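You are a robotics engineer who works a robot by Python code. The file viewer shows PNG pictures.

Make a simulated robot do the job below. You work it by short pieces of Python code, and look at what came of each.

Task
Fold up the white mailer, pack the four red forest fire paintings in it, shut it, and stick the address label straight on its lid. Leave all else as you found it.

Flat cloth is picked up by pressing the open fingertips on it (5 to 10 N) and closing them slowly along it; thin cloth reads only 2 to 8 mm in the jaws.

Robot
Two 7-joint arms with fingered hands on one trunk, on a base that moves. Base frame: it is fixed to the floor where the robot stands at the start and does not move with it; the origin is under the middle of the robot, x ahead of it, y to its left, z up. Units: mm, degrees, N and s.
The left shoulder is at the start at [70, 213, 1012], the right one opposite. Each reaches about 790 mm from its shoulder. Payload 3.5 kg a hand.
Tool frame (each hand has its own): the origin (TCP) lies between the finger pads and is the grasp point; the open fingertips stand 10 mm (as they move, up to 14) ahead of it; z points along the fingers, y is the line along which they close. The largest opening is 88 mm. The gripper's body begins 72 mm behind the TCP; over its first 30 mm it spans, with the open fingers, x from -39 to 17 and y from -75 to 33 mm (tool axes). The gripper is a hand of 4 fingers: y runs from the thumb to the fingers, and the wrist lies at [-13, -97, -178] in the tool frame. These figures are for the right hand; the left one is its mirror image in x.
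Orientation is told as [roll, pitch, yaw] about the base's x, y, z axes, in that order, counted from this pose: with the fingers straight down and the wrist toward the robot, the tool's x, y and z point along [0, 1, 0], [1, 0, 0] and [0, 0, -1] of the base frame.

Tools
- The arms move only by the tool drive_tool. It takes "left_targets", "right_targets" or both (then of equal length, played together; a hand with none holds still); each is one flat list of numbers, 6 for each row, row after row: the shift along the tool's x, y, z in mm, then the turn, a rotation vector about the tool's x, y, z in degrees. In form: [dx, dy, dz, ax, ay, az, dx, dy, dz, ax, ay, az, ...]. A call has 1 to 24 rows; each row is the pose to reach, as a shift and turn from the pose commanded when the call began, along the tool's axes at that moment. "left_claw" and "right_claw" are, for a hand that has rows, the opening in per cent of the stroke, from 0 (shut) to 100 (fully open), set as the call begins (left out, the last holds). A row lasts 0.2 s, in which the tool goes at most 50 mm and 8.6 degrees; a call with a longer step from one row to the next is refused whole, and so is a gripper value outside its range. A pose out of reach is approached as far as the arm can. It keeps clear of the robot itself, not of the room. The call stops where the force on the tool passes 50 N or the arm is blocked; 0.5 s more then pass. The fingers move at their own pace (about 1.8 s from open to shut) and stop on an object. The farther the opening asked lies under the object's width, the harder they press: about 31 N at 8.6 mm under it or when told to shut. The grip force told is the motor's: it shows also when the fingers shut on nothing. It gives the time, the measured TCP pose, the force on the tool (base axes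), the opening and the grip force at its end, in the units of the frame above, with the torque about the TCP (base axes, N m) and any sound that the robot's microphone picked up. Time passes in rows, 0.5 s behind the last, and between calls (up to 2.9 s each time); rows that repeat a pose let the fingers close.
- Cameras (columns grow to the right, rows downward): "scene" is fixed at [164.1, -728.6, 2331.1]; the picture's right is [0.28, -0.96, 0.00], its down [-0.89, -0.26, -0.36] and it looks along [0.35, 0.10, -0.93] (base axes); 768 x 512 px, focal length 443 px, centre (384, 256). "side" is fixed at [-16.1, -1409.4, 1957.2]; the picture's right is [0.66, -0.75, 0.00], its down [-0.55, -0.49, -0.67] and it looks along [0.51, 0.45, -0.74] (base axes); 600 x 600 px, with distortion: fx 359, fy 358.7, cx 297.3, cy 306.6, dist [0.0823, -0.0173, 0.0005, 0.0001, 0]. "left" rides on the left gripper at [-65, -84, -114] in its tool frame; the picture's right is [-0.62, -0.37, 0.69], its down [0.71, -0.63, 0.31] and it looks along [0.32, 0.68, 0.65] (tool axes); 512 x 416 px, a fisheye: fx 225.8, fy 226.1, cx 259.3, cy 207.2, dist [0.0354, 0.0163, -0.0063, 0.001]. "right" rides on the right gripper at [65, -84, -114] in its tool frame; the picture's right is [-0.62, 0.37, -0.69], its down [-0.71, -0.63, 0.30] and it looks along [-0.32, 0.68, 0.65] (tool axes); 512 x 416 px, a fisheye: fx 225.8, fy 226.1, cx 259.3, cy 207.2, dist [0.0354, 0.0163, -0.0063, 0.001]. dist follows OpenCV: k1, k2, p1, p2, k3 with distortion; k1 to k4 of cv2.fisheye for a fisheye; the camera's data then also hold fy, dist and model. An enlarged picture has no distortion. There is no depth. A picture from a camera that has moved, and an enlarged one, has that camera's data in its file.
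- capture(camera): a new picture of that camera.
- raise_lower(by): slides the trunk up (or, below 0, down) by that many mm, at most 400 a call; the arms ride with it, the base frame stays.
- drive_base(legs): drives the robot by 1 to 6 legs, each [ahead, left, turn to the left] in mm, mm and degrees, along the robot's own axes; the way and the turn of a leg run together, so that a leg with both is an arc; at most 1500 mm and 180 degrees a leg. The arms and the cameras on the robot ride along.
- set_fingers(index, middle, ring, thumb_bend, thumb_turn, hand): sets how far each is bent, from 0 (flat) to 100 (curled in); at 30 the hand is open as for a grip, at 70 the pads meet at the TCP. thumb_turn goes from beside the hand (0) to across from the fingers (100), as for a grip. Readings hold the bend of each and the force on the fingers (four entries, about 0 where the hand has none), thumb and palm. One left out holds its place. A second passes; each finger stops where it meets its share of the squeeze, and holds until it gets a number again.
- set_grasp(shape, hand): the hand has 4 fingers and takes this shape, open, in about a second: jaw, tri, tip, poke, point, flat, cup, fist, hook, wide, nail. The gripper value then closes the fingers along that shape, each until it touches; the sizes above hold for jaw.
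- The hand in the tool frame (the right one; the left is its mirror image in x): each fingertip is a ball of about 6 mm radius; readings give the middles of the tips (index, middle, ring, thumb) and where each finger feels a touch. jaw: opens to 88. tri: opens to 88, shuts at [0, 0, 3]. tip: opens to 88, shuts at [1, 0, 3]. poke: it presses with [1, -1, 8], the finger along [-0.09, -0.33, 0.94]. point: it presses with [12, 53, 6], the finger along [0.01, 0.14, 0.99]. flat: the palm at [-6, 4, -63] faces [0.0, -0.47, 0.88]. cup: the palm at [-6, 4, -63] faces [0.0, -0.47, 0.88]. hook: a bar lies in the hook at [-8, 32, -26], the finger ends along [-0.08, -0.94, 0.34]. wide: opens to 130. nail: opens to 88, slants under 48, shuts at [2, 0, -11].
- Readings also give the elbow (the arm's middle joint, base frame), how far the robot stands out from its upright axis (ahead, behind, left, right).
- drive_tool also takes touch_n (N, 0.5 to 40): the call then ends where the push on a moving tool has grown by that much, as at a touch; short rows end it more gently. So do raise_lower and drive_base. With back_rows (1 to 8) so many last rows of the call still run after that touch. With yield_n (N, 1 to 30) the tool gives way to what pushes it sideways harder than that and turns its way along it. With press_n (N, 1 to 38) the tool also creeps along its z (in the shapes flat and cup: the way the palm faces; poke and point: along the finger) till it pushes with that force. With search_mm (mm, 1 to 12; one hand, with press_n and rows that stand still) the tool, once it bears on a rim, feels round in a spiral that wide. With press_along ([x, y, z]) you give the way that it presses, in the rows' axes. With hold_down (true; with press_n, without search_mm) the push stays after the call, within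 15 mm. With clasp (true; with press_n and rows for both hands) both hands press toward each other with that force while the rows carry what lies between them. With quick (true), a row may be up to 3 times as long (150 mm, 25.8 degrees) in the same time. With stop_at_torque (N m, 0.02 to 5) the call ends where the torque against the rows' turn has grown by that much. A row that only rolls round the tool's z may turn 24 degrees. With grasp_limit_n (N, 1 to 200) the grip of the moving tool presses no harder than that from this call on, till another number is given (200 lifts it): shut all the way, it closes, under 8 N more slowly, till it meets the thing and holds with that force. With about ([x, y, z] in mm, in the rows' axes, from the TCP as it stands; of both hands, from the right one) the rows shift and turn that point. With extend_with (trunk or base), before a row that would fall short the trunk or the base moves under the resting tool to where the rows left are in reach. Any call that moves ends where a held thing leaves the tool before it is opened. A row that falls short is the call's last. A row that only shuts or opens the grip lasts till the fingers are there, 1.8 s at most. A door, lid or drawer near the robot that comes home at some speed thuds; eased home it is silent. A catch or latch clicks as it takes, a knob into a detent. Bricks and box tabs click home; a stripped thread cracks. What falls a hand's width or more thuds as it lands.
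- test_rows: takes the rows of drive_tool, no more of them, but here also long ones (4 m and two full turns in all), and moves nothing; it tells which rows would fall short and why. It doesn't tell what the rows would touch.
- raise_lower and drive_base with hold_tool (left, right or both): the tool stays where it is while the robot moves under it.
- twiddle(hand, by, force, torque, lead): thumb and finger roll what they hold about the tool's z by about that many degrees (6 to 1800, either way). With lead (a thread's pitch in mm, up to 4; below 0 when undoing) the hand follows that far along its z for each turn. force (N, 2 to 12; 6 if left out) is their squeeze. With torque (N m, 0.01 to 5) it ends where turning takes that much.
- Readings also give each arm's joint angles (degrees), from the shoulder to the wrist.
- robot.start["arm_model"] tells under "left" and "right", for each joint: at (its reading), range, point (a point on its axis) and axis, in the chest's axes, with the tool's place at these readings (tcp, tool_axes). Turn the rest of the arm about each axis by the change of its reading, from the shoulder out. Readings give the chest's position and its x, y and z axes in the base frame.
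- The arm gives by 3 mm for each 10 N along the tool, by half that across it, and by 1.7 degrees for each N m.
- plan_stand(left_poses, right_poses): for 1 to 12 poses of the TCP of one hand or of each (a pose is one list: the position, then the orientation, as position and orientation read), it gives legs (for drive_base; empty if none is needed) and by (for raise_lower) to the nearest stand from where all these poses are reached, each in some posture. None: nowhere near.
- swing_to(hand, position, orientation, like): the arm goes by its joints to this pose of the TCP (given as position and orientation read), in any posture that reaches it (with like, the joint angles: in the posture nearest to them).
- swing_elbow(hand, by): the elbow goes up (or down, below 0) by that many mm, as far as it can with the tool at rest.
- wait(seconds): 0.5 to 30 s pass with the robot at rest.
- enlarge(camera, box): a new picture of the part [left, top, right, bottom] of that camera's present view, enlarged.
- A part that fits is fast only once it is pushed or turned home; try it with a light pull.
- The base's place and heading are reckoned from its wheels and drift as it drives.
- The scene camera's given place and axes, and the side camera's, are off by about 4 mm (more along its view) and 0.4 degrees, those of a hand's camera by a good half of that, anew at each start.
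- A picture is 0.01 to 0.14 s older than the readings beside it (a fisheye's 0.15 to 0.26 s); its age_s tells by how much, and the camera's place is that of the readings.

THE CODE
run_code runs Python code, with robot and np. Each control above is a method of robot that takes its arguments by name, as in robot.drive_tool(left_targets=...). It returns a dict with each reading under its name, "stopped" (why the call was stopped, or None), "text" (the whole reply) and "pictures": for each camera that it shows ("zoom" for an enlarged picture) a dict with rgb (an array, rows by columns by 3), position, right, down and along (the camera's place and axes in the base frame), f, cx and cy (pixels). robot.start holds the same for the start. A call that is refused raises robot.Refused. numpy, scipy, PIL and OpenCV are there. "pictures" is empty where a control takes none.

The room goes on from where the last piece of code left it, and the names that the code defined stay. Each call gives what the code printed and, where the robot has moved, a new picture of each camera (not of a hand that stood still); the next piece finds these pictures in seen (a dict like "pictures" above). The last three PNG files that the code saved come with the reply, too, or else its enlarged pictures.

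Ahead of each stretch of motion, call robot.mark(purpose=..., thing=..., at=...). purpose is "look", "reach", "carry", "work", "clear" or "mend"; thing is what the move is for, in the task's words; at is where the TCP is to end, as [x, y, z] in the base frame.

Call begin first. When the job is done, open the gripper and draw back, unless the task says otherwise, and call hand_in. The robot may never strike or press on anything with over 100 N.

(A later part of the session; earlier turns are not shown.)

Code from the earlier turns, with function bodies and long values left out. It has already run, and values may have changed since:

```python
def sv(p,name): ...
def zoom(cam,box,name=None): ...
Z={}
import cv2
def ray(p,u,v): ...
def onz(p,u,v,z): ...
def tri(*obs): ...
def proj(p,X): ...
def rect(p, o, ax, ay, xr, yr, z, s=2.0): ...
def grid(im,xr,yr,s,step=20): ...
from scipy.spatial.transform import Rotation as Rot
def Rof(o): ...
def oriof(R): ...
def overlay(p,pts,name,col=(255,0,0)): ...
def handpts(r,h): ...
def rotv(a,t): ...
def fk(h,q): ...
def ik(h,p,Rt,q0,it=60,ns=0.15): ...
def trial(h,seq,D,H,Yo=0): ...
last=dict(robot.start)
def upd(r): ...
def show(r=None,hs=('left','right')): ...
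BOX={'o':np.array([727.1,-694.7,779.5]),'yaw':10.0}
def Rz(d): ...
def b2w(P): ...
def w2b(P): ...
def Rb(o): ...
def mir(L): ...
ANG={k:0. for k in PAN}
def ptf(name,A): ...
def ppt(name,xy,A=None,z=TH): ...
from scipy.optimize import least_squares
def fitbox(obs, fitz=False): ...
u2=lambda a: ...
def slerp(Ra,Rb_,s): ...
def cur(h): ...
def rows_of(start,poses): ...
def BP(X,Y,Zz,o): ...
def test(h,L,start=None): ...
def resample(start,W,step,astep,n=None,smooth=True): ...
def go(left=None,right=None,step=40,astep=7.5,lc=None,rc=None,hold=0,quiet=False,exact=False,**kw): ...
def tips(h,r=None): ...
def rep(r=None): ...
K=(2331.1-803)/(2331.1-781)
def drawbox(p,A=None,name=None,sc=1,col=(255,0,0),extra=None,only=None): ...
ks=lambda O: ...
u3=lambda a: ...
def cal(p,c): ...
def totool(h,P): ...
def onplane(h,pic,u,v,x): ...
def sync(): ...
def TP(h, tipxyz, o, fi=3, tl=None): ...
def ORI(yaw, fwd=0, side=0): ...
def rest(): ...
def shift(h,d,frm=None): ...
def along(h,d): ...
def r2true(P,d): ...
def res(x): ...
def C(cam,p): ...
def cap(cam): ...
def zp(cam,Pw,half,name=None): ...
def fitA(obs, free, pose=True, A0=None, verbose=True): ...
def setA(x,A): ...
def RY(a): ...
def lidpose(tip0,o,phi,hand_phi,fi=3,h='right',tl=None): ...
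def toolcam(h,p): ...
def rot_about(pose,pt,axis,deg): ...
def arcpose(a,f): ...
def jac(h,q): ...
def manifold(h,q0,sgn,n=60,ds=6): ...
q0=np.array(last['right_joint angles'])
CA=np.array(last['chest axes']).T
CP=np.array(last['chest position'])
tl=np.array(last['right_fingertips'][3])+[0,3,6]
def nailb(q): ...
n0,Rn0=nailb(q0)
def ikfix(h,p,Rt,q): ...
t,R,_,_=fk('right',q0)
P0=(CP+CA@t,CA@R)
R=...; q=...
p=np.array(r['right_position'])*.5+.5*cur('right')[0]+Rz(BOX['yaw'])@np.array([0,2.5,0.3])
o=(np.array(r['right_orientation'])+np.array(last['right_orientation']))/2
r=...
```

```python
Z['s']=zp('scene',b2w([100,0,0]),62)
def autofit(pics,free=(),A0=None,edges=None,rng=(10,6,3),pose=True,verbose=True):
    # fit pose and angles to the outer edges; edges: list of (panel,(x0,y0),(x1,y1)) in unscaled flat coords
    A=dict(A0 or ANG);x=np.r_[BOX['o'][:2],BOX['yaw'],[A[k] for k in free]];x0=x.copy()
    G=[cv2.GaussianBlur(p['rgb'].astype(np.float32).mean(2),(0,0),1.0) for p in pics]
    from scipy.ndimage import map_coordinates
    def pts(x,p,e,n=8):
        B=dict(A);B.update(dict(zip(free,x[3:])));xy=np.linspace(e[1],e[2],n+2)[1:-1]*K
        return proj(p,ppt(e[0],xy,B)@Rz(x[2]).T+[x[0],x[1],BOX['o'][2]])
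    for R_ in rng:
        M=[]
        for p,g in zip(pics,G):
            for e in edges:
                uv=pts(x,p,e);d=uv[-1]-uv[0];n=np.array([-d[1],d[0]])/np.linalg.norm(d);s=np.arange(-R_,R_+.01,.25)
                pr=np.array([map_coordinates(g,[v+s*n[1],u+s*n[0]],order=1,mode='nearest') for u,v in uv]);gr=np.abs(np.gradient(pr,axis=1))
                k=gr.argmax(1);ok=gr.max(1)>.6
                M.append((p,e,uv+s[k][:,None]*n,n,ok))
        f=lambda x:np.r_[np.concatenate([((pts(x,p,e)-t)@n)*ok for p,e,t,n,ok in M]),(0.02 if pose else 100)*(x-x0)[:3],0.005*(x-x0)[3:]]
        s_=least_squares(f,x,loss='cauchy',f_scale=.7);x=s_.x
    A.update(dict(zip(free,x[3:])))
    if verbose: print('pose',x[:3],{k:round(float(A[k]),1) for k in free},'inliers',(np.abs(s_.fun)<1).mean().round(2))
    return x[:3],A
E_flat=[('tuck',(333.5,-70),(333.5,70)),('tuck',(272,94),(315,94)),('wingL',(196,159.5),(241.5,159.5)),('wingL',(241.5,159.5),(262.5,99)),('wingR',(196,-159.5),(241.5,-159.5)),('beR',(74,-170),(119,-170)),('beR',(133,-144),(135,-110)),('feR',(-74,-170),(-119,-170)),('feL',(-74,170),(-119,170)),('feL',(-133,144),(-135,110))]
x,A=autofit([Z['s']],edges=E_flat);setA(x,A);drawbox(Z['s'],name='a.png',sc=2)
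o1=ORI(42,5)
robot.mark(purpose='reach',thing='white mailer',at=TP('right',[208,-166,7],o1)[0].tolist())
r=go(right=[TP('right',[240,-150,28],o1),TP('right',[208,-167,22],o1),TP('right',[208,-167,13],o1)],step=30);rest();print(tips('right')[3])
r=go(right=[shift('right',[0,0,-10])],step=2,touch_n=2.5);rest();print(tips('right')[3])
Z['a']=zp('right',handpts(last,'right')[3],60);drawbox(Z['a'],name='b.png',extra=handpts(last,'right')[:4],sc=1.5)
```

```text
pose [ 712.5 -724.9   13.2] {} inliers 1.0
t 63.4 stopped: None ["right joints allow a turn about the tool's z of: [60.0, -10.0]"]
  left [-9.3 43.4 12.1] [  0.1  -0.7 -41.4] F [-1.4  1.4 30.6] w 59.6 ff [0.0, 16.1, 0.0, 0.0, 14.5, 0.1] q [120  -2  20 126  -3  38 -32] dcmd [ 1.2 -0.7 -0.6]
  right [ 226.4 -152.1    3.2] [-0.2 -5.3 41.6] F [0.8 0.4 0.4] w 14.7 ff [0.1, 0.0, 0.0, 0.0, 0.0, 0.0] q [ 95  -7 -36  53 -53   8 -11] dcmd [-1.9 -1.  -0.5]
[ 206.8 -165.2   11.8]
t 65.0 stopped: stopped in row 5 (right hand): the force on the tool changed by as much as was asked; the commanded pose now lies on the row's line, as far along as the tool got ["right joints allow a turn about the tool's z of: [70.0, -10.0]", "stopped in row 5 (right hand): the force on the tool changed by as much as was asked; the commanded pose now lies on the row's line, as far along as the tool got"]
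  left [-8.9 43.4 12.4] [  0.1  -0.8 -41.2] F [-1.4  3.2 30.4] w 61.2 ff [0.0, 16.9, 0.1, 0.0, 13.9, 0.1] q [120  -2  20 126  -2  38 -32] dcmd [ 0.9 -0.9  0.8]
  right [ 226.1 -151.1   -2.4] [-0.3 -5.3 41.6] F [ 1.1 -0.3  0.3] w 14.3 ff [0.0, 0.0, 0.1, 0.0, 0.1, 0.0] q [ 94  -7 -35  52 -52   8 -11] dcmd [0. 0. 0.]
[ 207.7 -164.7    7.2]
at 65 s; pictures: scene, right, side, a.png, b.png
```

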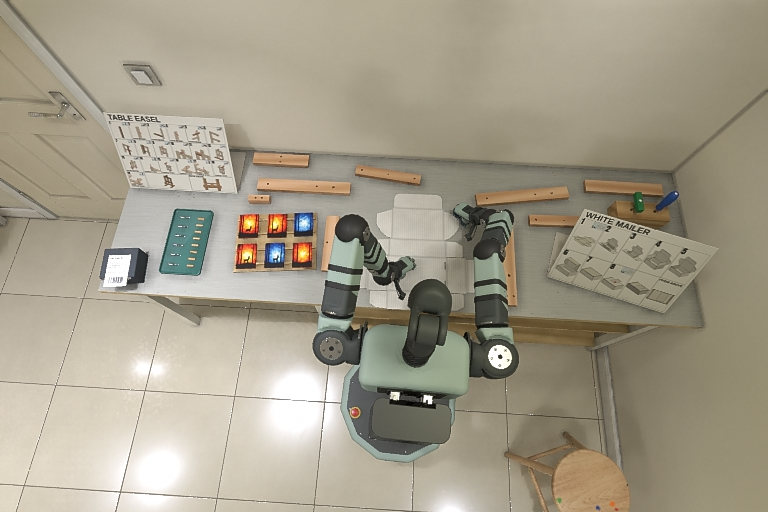

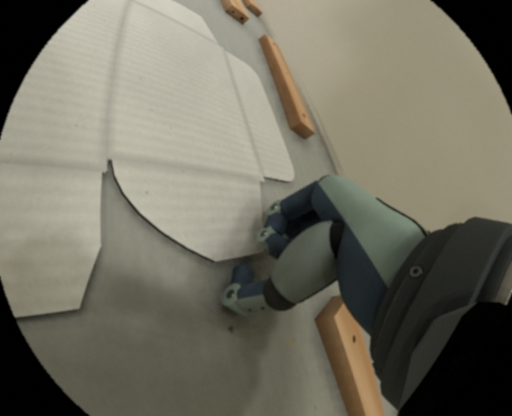

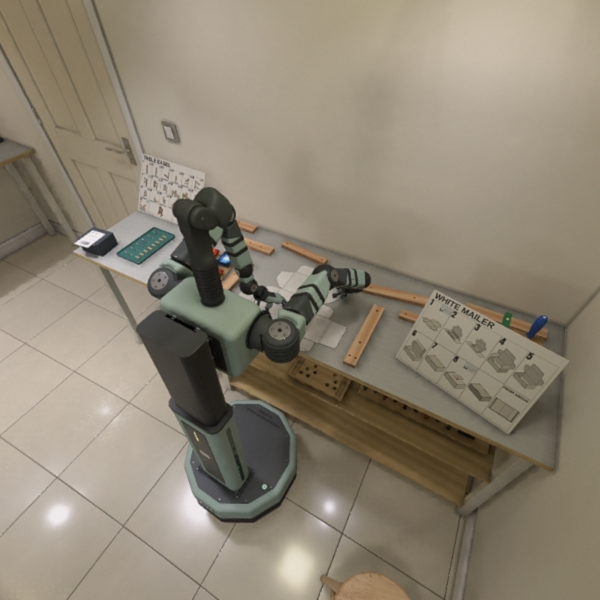

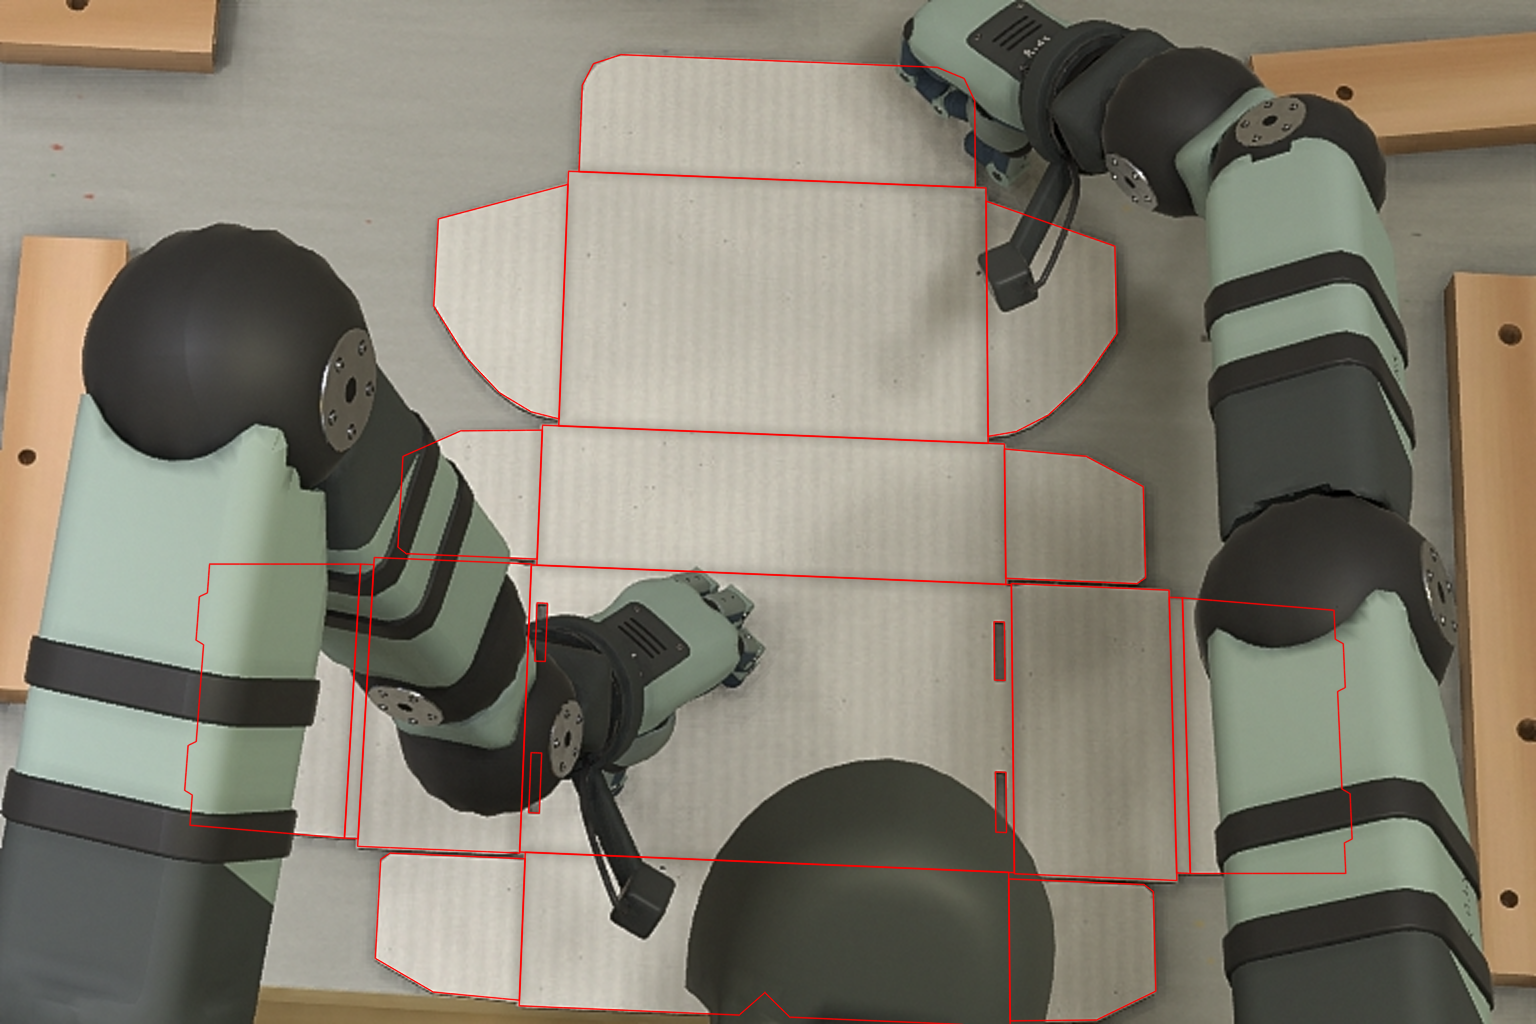

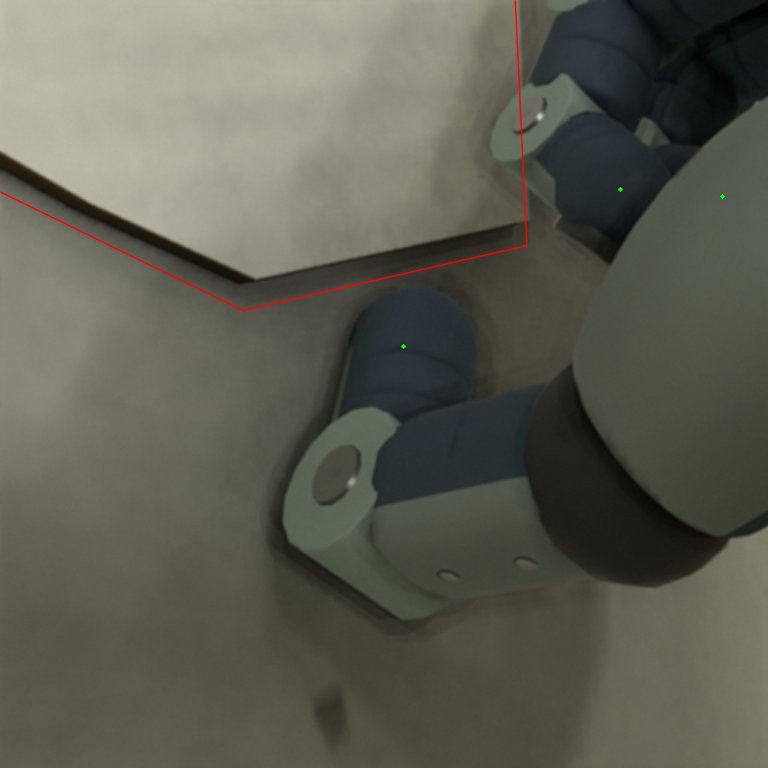

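```python
robot.mark(purpose='work',thing='white mailer',at=shift('right',[0,20,32])[0].tolist())
dy=9.8
r=go(right=[shift('right',[0,0,0])]*2+[shift('right',[0,dy*k/7,0]) for k in range(1,8)]+[shift('right',[0,dy,0])]*2,exact=True,press_n=3,press_along=along('right',[0,0,-1]))
rest();print(tips('right')[3],last['right_fingertips'][3])
Fy=(np.array(r['right_contact_force'])@Rz(BOX['yaw']))[1]
if Fy<-4.5:
    Rc=55.
    W=[shift('right',[0,Rc*(1-np.cos(np.radians(a))),1+Rc*np.sin(np.radians(a))]) for a in (1,2.5,4.5,7,10,13,16,19,22,25,28,31,33,35,35,35)]
    r=go(right=W,exact=True);rest();print(tips('right')[3],last['right_fingertips'][3],r['right_torque'])
Z['a']=zp('right',handpts(last,'right')[3],80,'a.png')
Z['b']=zp('left',handpts(last,'right')[3],25,'b.png')
```

```text
t 67.5 stopped: None ["right joints allow a turn about the tool's z of: [60.0, -10.0]"]
  left [-10.7  43.2  12.3] [  0.   -0.5 -41.1] F [-1.   0.9 30.2] w 62.5 ff [0.0, 13.6, 0.0, 0.0, 17.1, 0.1] q [120  -2  20 126  -2  38 -32] dcmd [-1.9 -0.8 -0.5]
  right [ 227.7 -143.9   -3.9] [-0.5 -5.1 41.7] F [-1.7 -4.6  5.3] w 15.0 ff [0.1, 0.0, 0.0, 0.0, 7.9, 0.1] q [ 94  -8 -35  53 -51   8 -10] dcmd [0. 0. 0.]
[ 208.9 -162.1    6.7] [-1.4, -25.2, -11.8]
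t 70.9 stopped: None ["right joints allow a turn about the tool's z of: [30.0, -20.0]"]
  left [-10.5  42.9  12.3] [  0.2  -0.8 -41.7] F [-2.4  2.2 34.1] w 61.1 ff [0.0, 15.7, 0.1, 0.0, 17.7, 0.1] q [120  -2  20 126  -3  38 -33] dcmd [-0.8  0.2  0.9]
  right [ 227.1 -135.9   26.8] [-0.5 -5.2 41.7] F [ 1.1 -4.2 -0.4] w 15.9 ff [0.0, 0.0, 0.0, 0.0, 4.9, 0.0] q [ 99 -11 -35  58 -53   8 -10] dcmd [-0.4 -2.1 -2.8]
[ 209.2 -152.9   37.8] [-2.0, -25.7, -11.6] [0.02, 0.0, 0.1]
at 71 s; pictures: scene, right, side, a.png, b.png
```

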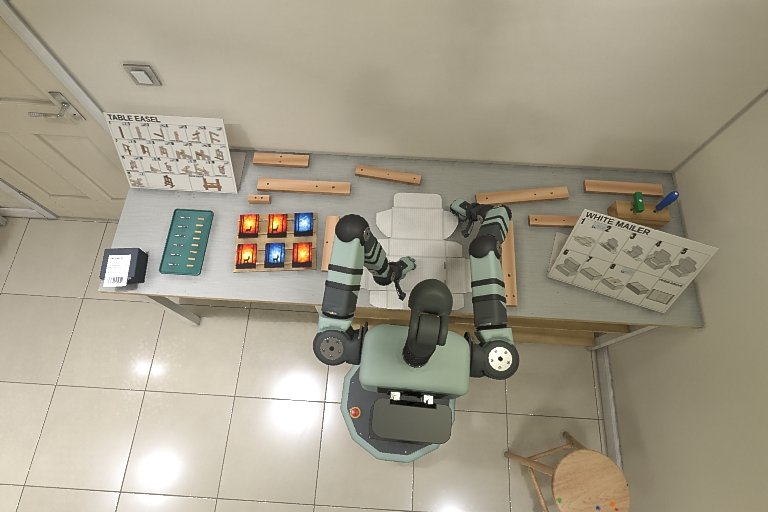

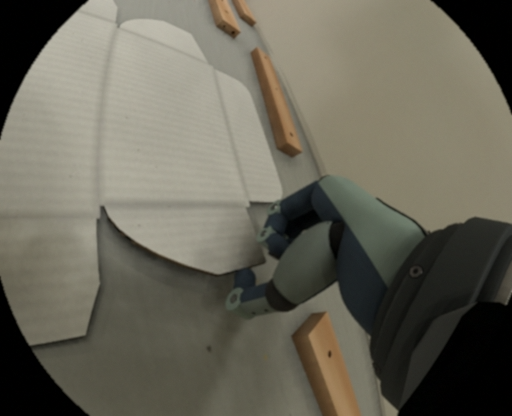

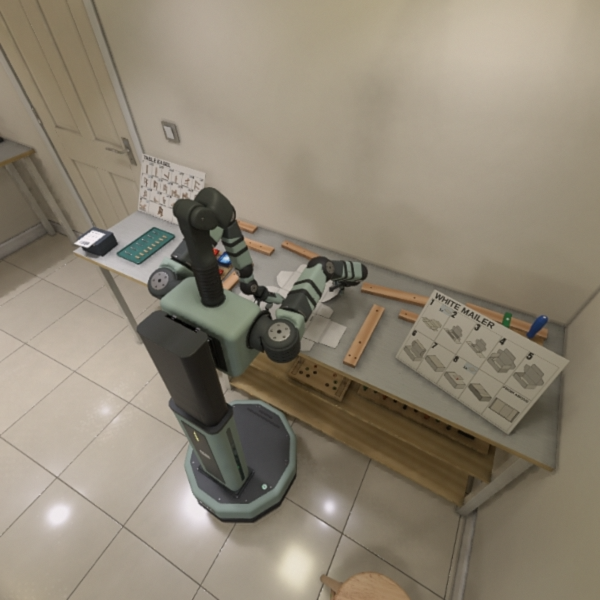

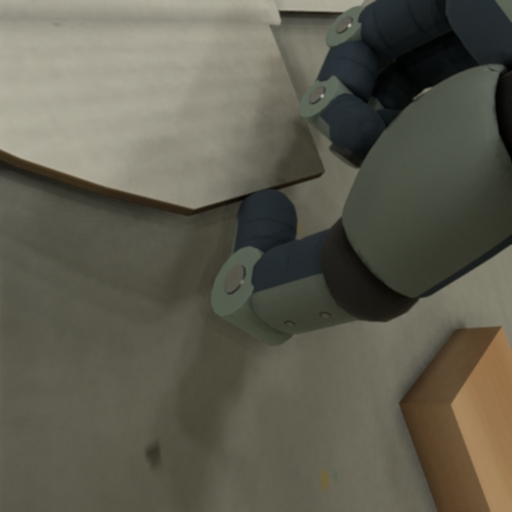

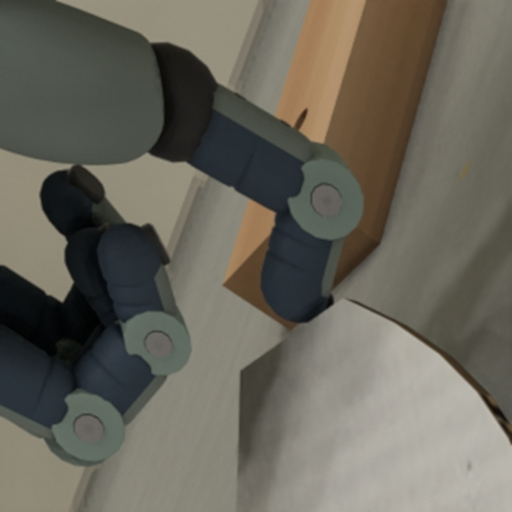

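```python
Z['s']=zp('scene',b2w([100,0,0]),62)
ANG['wingR']=27;ANG['back']=1.5
x,A=autofit([Z['s']],free=['back','wingR'],edges=E_flat+[('wingR',(153,-127),(170,-143)),('wingR',(170,-143),(196,-159.5)),('wingR',(241.5,-159.5),(262.5,-99))]);setA(x,A);drawbox(Z['s'],name='a.png',sc=2)
print(drawbox(Z['b']).shape);drawbox(Z['b'],name='b.png')
W=[shift('right',[0,d*.62,d*.78]) for d in (2.5,5,7.5,10,10,10,10,10,10)]
r=go(right=W,exact=True);rest();print(tips('right')[3],last['right_fingertips'][3],r['right_torque'])
Z['b']=zp('left',handpts(last,'right')[3],25);ANG['wingR']+=10;drawbox(Z['b'],name='c.png')
```

```text
pose [ 712.5 -724.4   13.6] {'back': 1.7, 'wingR': 25.8} inliers 0.95
(512, 512, 3)
t 73.0 stopped: None ["right joints allow a turn about the tool's z of: [30.0, -20.0]"]
  left [-9.7 42.8 11.4] [  0.3  -0.8 -42.1] F [-0.3  3.2 31.1] w 61.1 ff [0.0, 18.1, 0.0, 0.0, 13.0, 0.1] q [120  -2  20 126  -3  38 -33] dcmd [-0.1  0.4 -0.2]
  right [ 226.6 -131.2   35.7] [-0.4 -5.1 41.4] F [-0.2 -4.1  1.9] w 15.6 ff [0.0, 0.0, 0.1, 0.1, 4.6, 0.0] q [101 -12 -35  60 -53   8 -10] dcmd [-0.2 -1.7 -0.6]
[ 208.2 -148.    45.3] [-1.8, -25.9, -10.8] [0.0, 0.03, 0.1]
at 73 s; pictures: scene, right, side, a.png, b.png, c.png
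```

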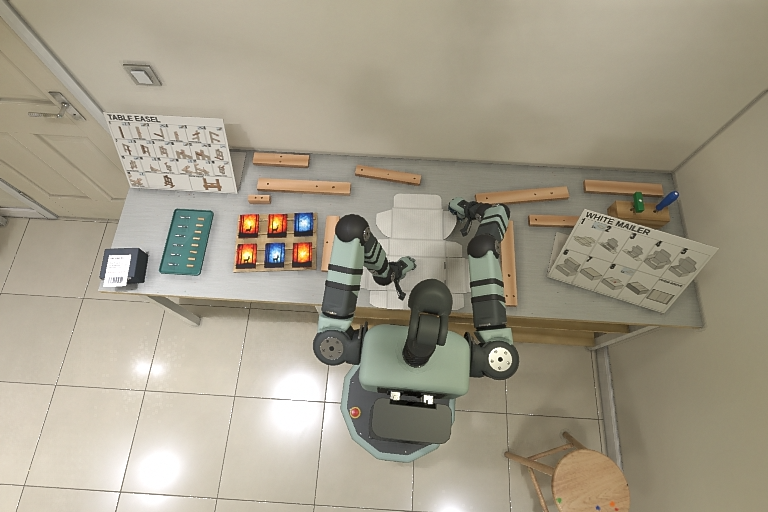

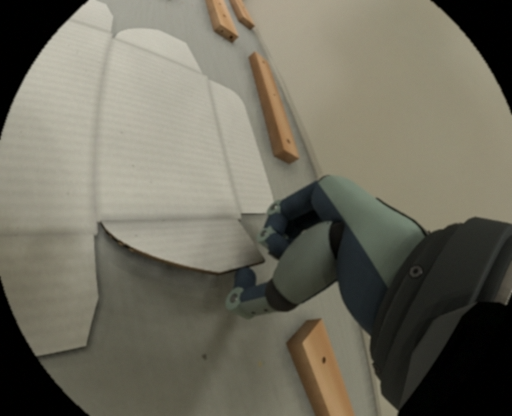

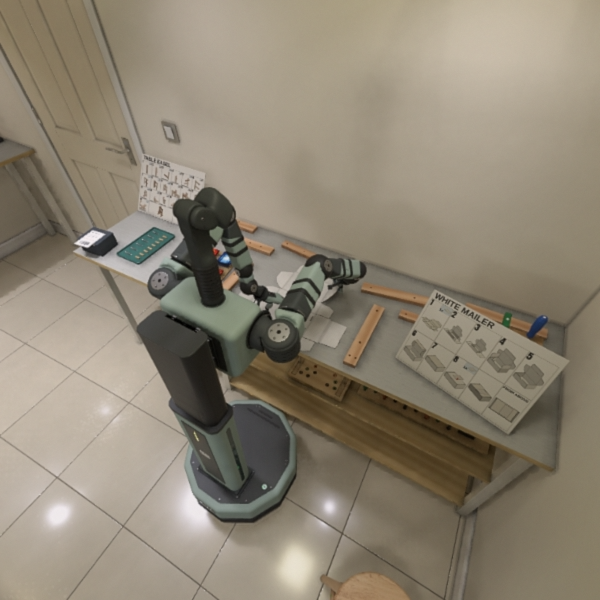

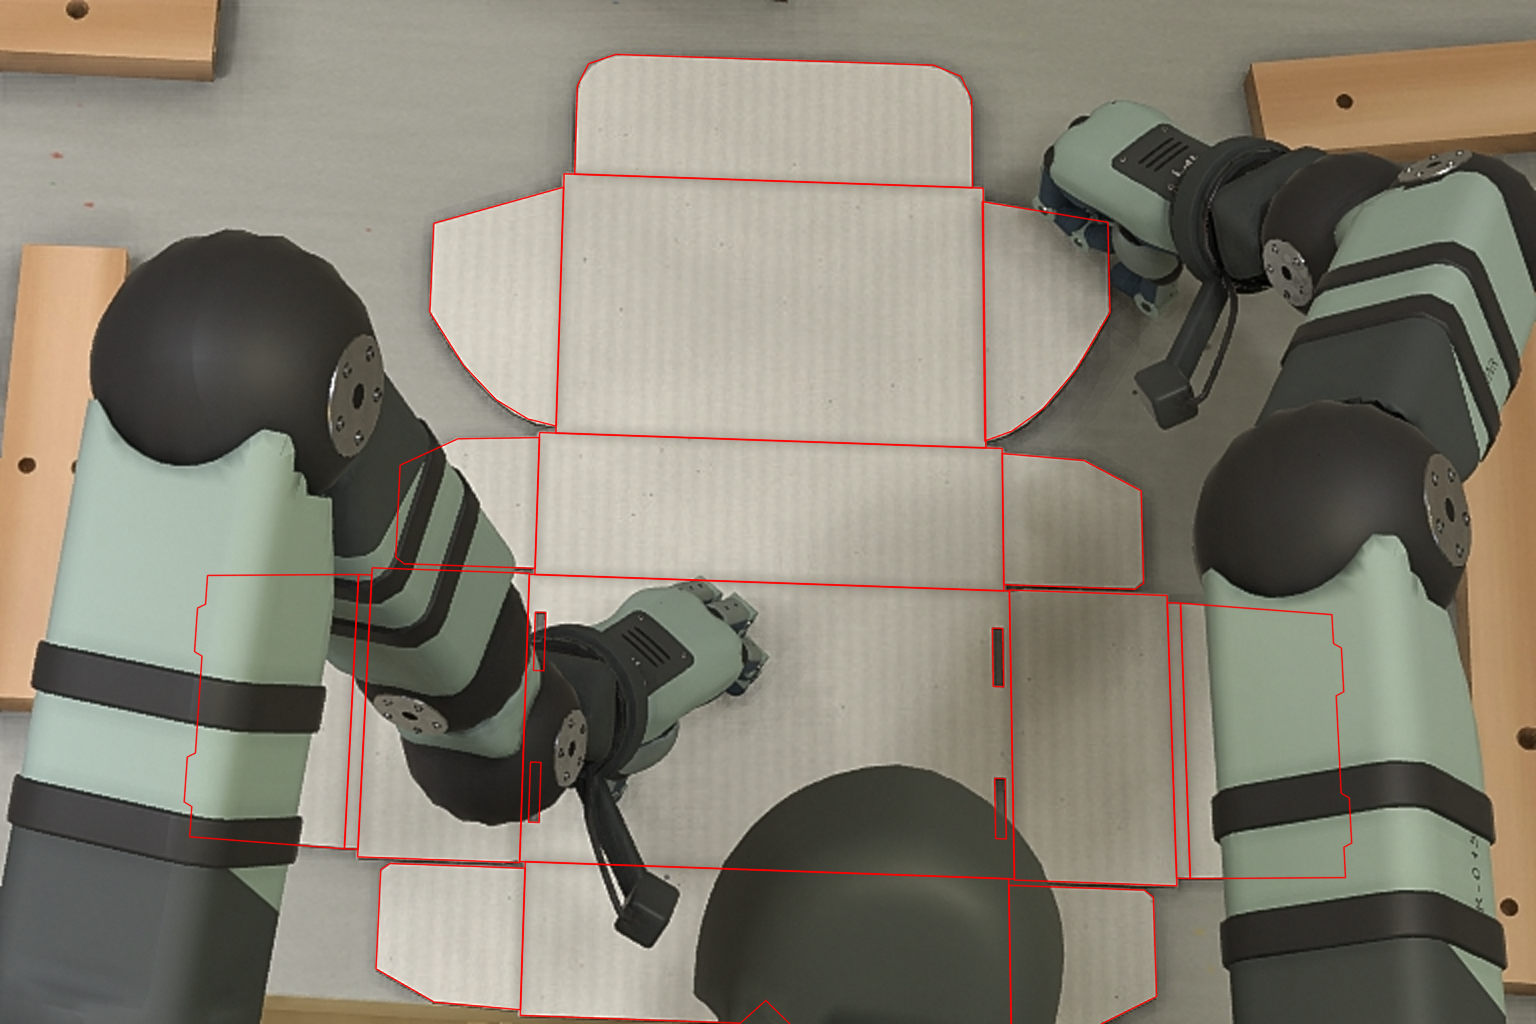

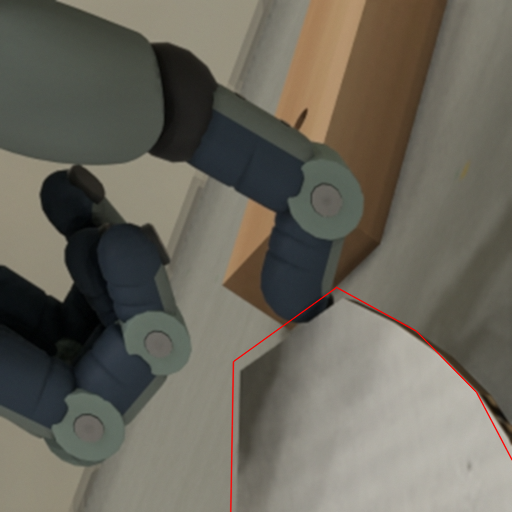

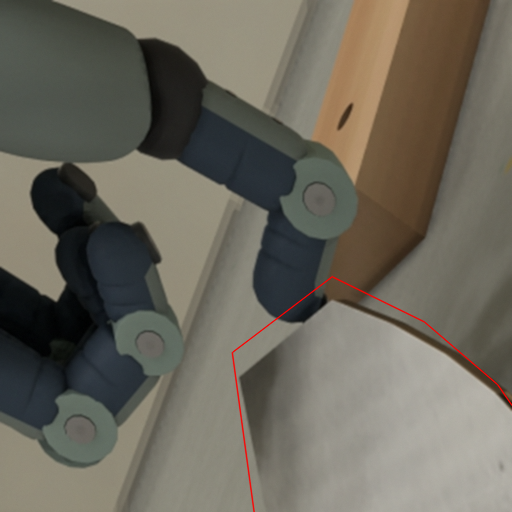

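```python
robot.mark(purpose='reach',thing='white mailer',at=TP('right',[222,-172,10],o1)[0].tolist())
r=go(right=[TP('right',[208,-158,45],o1),TP('right',[212,-170,36],o1),TP('right',[220,-173,12],o1)],step=14);rest();print(tips('right')[3])
Z['s']=zp('scene',b2w([100,0,0]),62)
ANG['wingR']=20;ANG['back']=0
EW=[('wingR',(153,-127),(170,-143)),('wingR',(170,-143),(196,-159.5)),('wingR',(241.5,-159.5),(262.5,-99))]
x,A=autofit([Z['s']],free=['back','wingR'],edges=E_flat+EW);setA(x,A);drawbox(Z['s'],name='a.png',sc=2)
Z['b']=zp('left',handpts(last,'right')[3],25);drawbox(Z['b'],name='c.png')
```

```text
t 74.3 stopped: None ["right joints allow a turn about the tool's z of: [120.0, -10.0]"]
  left [-9.7 42.9 11.6] [ -0.1  -0.6 -41.9] F [ 1.4  1.5 32.8] w 63.3 ff [0.0, 13.9, 0.0, 0.0, 18.8, 0.1] q [120  -2  20 126  -3  38 -33] dcmd [-0.5  0.3 -0.1]
  right [ 238.6 -153.2    2.6] [ 0.4 -5.  41.9] F [-0.1  0.1 -0.1] w 14.8 ff [0.0, 0.0, 0.0, 0.1, 0.1, 0.0] q [ 92  -4 -34  45 -52   4  -8] dcmd [-0.   0.6 -0.9]
[ 217.9 -167.5   12.5]
pose [ 712.6 -724.5   13.6] {'back': 0.1, 'wingR': 15.5} inliers 0.99
at 74 s; pictures: scene, right, side, a.png, c.png
```

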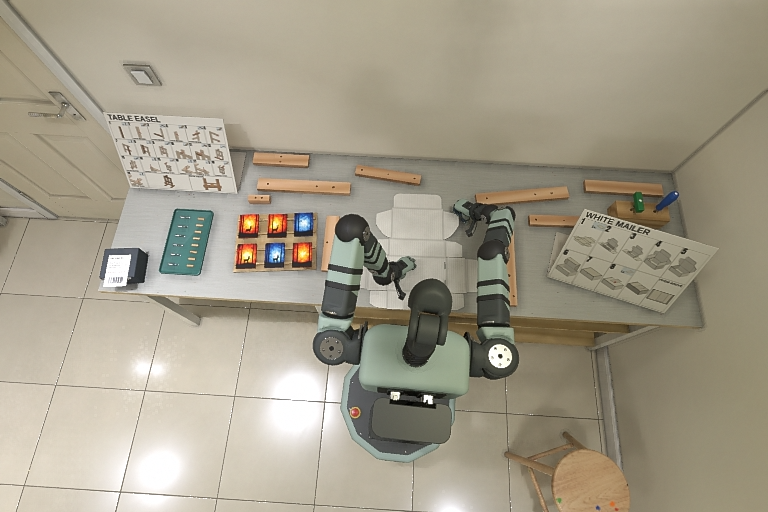

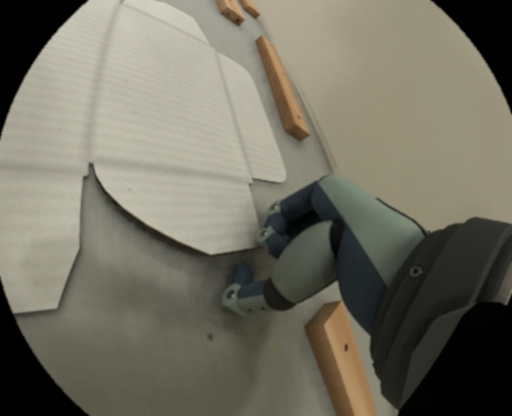

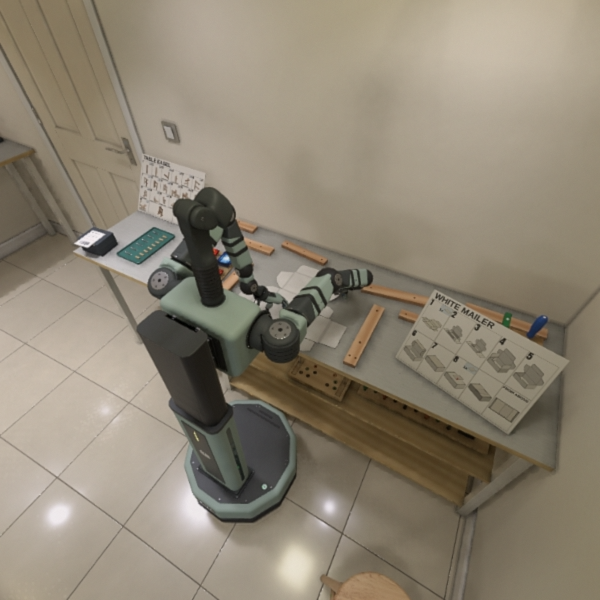

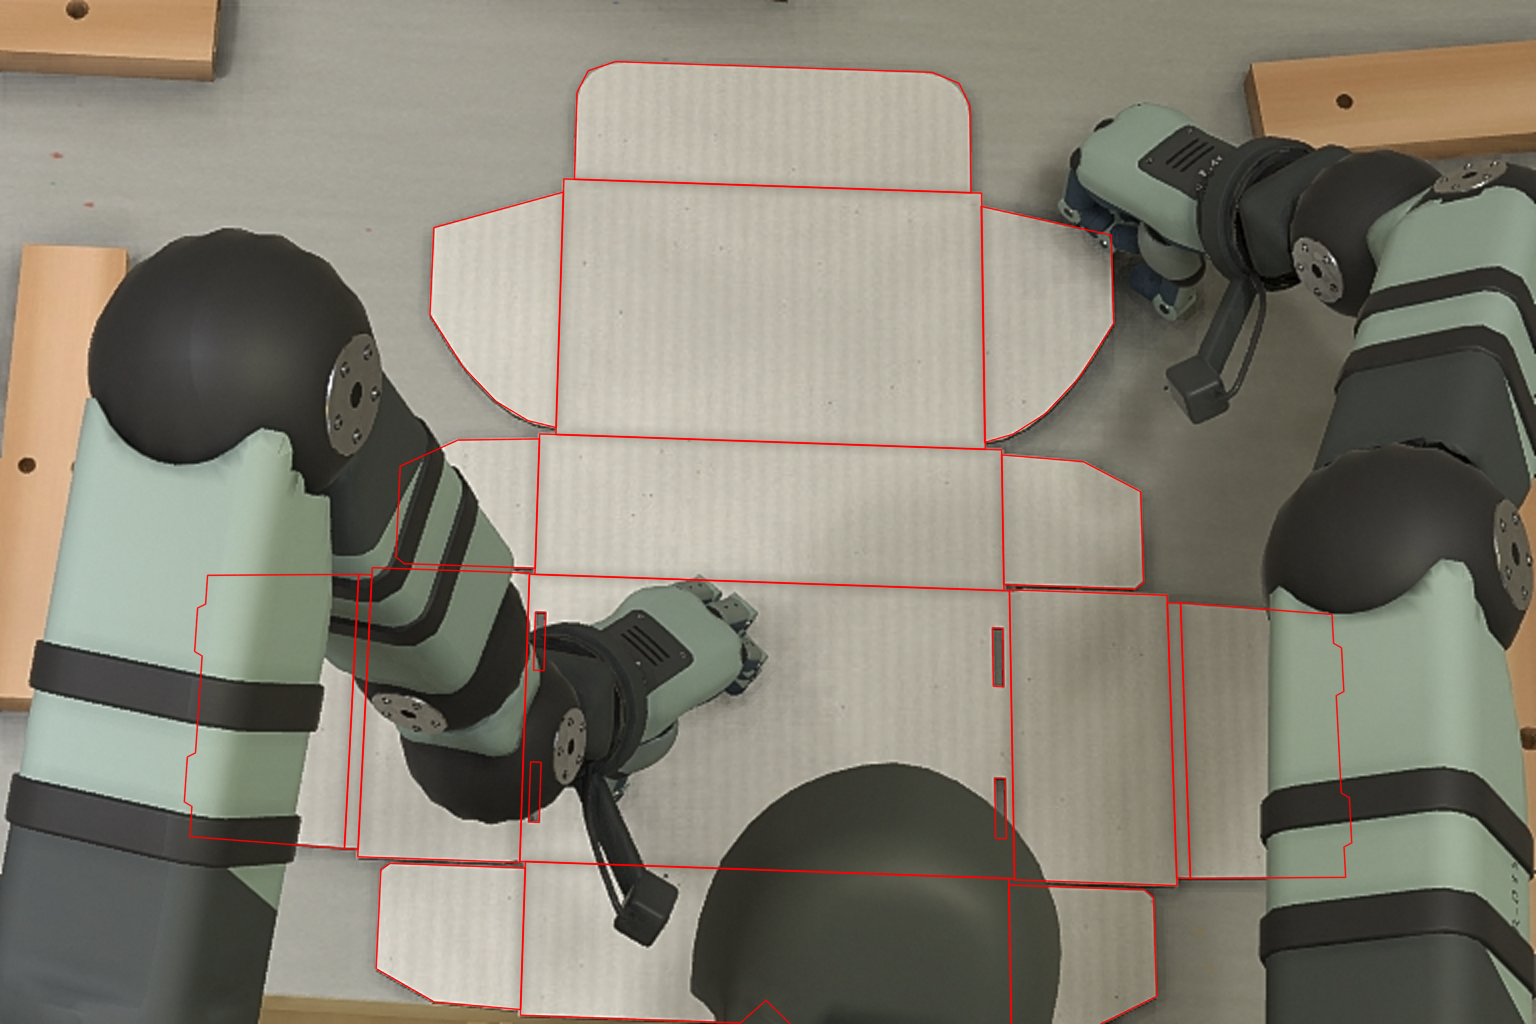

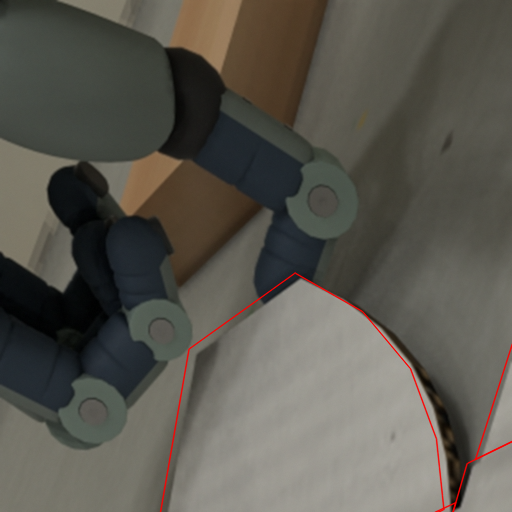

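```python
def OY(o,a): return oriof(RY(a)@Rof(o))
o2=OY(ORI(75,3),14)
c=np.array([67.1,0,1.])
def lidpt(P,b): return RY(b)@(np.array(P,float)-c)+c
arc=[TP('right',lidpt([223,-144+min(b,20)*.2,8+min(b,20)*.5],b),OY(ORI(75,3),14+b*.48)) for b in range(5,76,5)]
test('right',[TP('right',[222,-168,10],o2),TP('right',[223,-145,8],o2)]+arc)
robot.mark(purpose='reach',thing='white mailer',at=TP('right',[223,-145,8],o2)[0].tolist())
r=go(right=[TP('right',[222,-168,11],o2),TP('right',[222,-163,9.5],o2)]);rest();print(tips('right')[3])
Z['a']=zp('right',handpts(last,'right')[3],70);drawbox(Z['a'],name='a.png',extra=handpts(last,'right')[:4],sc=1.5)
Z['b']=zp('left',handpts(last,'right')[3],25);drawbox(Z['b'],name='b.png')
```

```text
right every row is in reach
t 75.7 stopped: None ["right joints allow a turn about the tool's z of: [0.0, 0.0]"]
  left [-10.1  43.   11.4] [  0.1  -0.6 -42.2] F [-0.9  3.1 31.4] w 61.2 ff [0.1, 16.1, 0.1, 0.1, 15.6, 0.1] q [120  -2  20 126  -3  38 -33] dcmd [-1.2  0.5 -1.6]
  right [ 232.6 -140.5    2.1] [-13.8  -6.7  76.4] F [0.2 0.4 0.2] w 14.8 ff [0.1, 0.0, 0.0, 0.0, 0.0, 0.0] q [ 79   8 -12  16 -60 -22 -42] dcmd [ 0.2 -1.3  0.1]
[ 223.6 -161.8    8.5]
at 76 s; pictures: scene, right, side, a.png, b.png
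```

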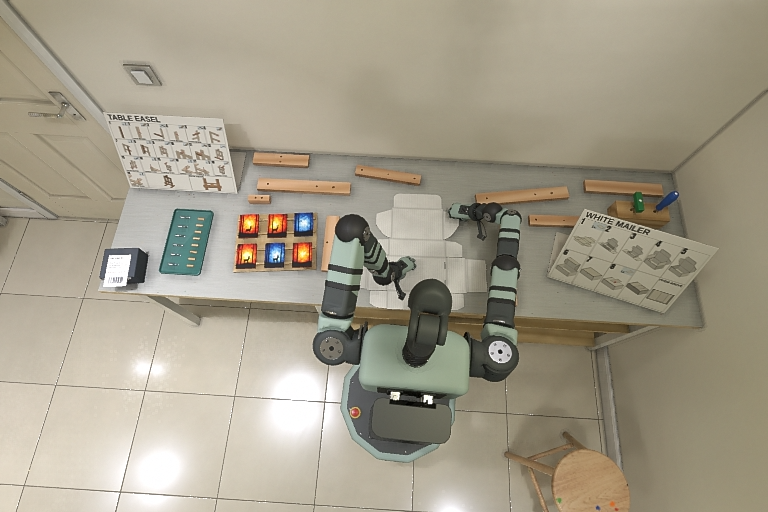

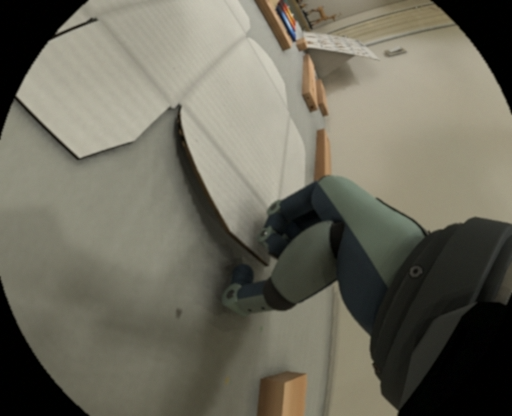

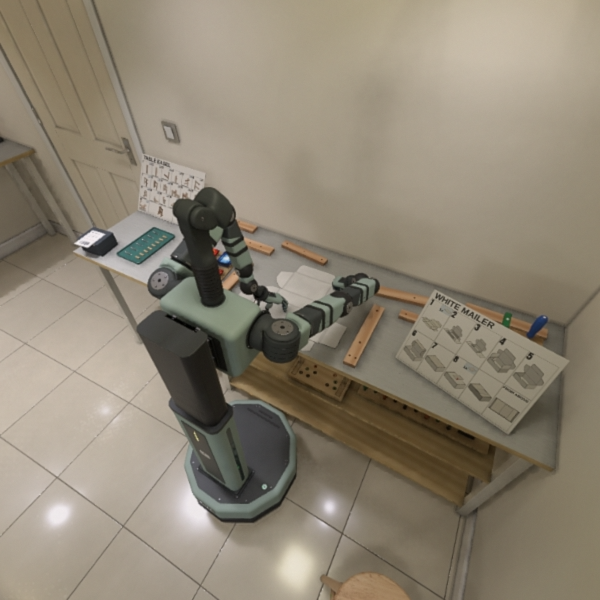

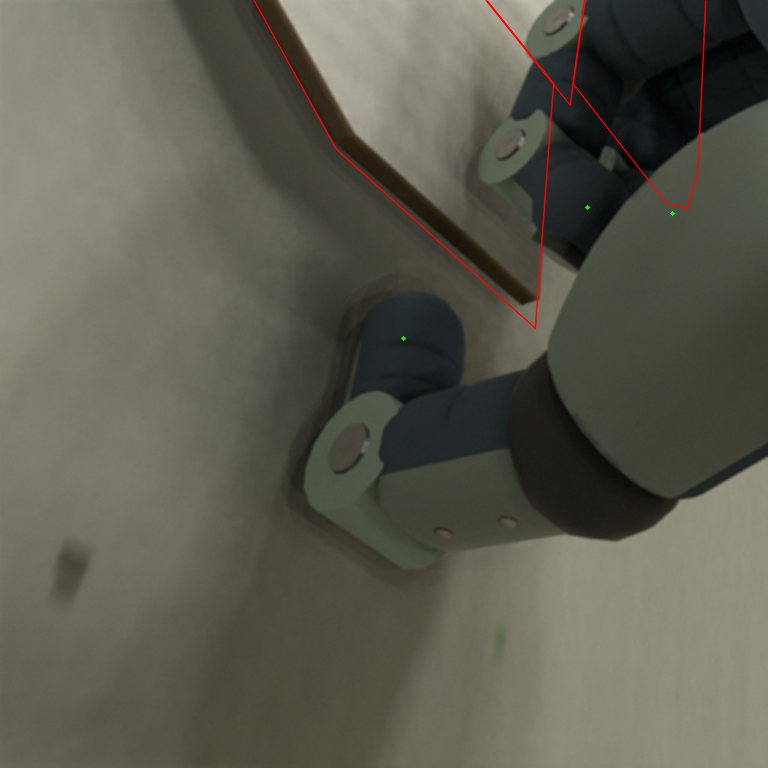

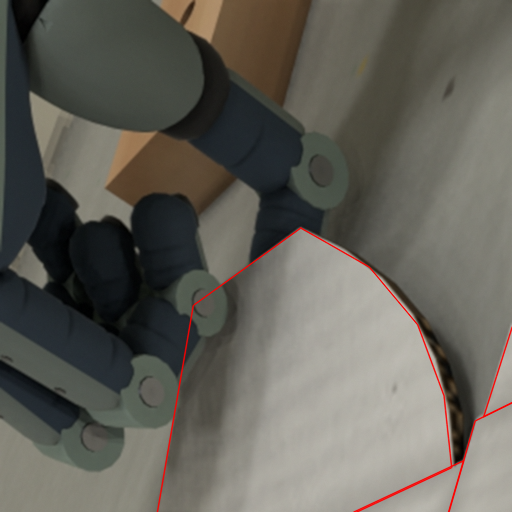

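```python
def arcW(bs,X=219): return [TP('right',lidpt([X,-144.5+min(b,20)*.15,8+min(b,20)*.5],b),OY(ORI(75,3),16+b*.48)) for b in bs]
robot.mark(purpose='work',thing='white mailer',at=arcW([75])[0][0].tolist())
r=go(right=[TP('right',[220,-153,8.5],OY(ORI(75,3),15.5))]+arcW([0]),step=5);rest();print(tips('right')[3])
r=go(right=arcW(list(np.arange(2,46,2.4))),exact=True);rest();print(tips('right')[3])
Z['s']=zp('scene',b2w([100,0,40]),66)
ANG.update(back=36,lid=12,wingR=28)
drawbox(Z['s'],name='a.png',sc=2)
drawbox(cap('left'),name='b.png',sc=2)
```

```text
t 76.9 stopped: None ["right joints allow a turn about the tool's z of: [150.0, 0.0]"]
  left [-9.9 43.  11.5] [  0.   -0.7 -42.1] F [ 0.5  0.8 31.5] w 61.2 ff [0.0, 16.1, 0.0, 0.0, 15.7, 0.1] q [120  -2  20 126  -3  38 -33] dcmd [-0.8  0.4 -1.3]
  right [ 228.7 -123.2    1.4] [-15.8  -7.3  76.1] F [ 0.  -0.7  0.7] w 14.8 ff [0.0, 0.1, 0.0, 0.1, 0.4, 0.0] q [ 87   0 -31  33 -63   0 -40] dcmd [-0.9 -2.5  0.6]
[ 219.3 -145.9    9.3]
t 81.0 stopped: None ["right joints allow a turn about the tool's z of: [170.0, -70.0]"]
  left [-9.7 43.2 11.4] [  0.2  -0.5 -42.3] F [ 0.7  2.2 31.9] w 61.7 ff [0.0, 14.5, 0.0, 0.0, 17.5, 0.0] q [120  -2  20 126  -3  38 -33] dcmd [-0.4  1.2 -1. ]
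  right [ 172.3 -117.5  116.8] [-36.9 -11.6  79.9] F [0.8 0.8 0.1] w 14.8 ff [0.1, 0.0, 0.0, 0.0, 0.1, 0.0] q [118  -8 -25  95 -67  22 -85] dcmd [-2.3  0.2 -1.2]
[ 160.  -141.9  120.7]
at 81 s; pictures: scene, right, side, a.png, b.png
```

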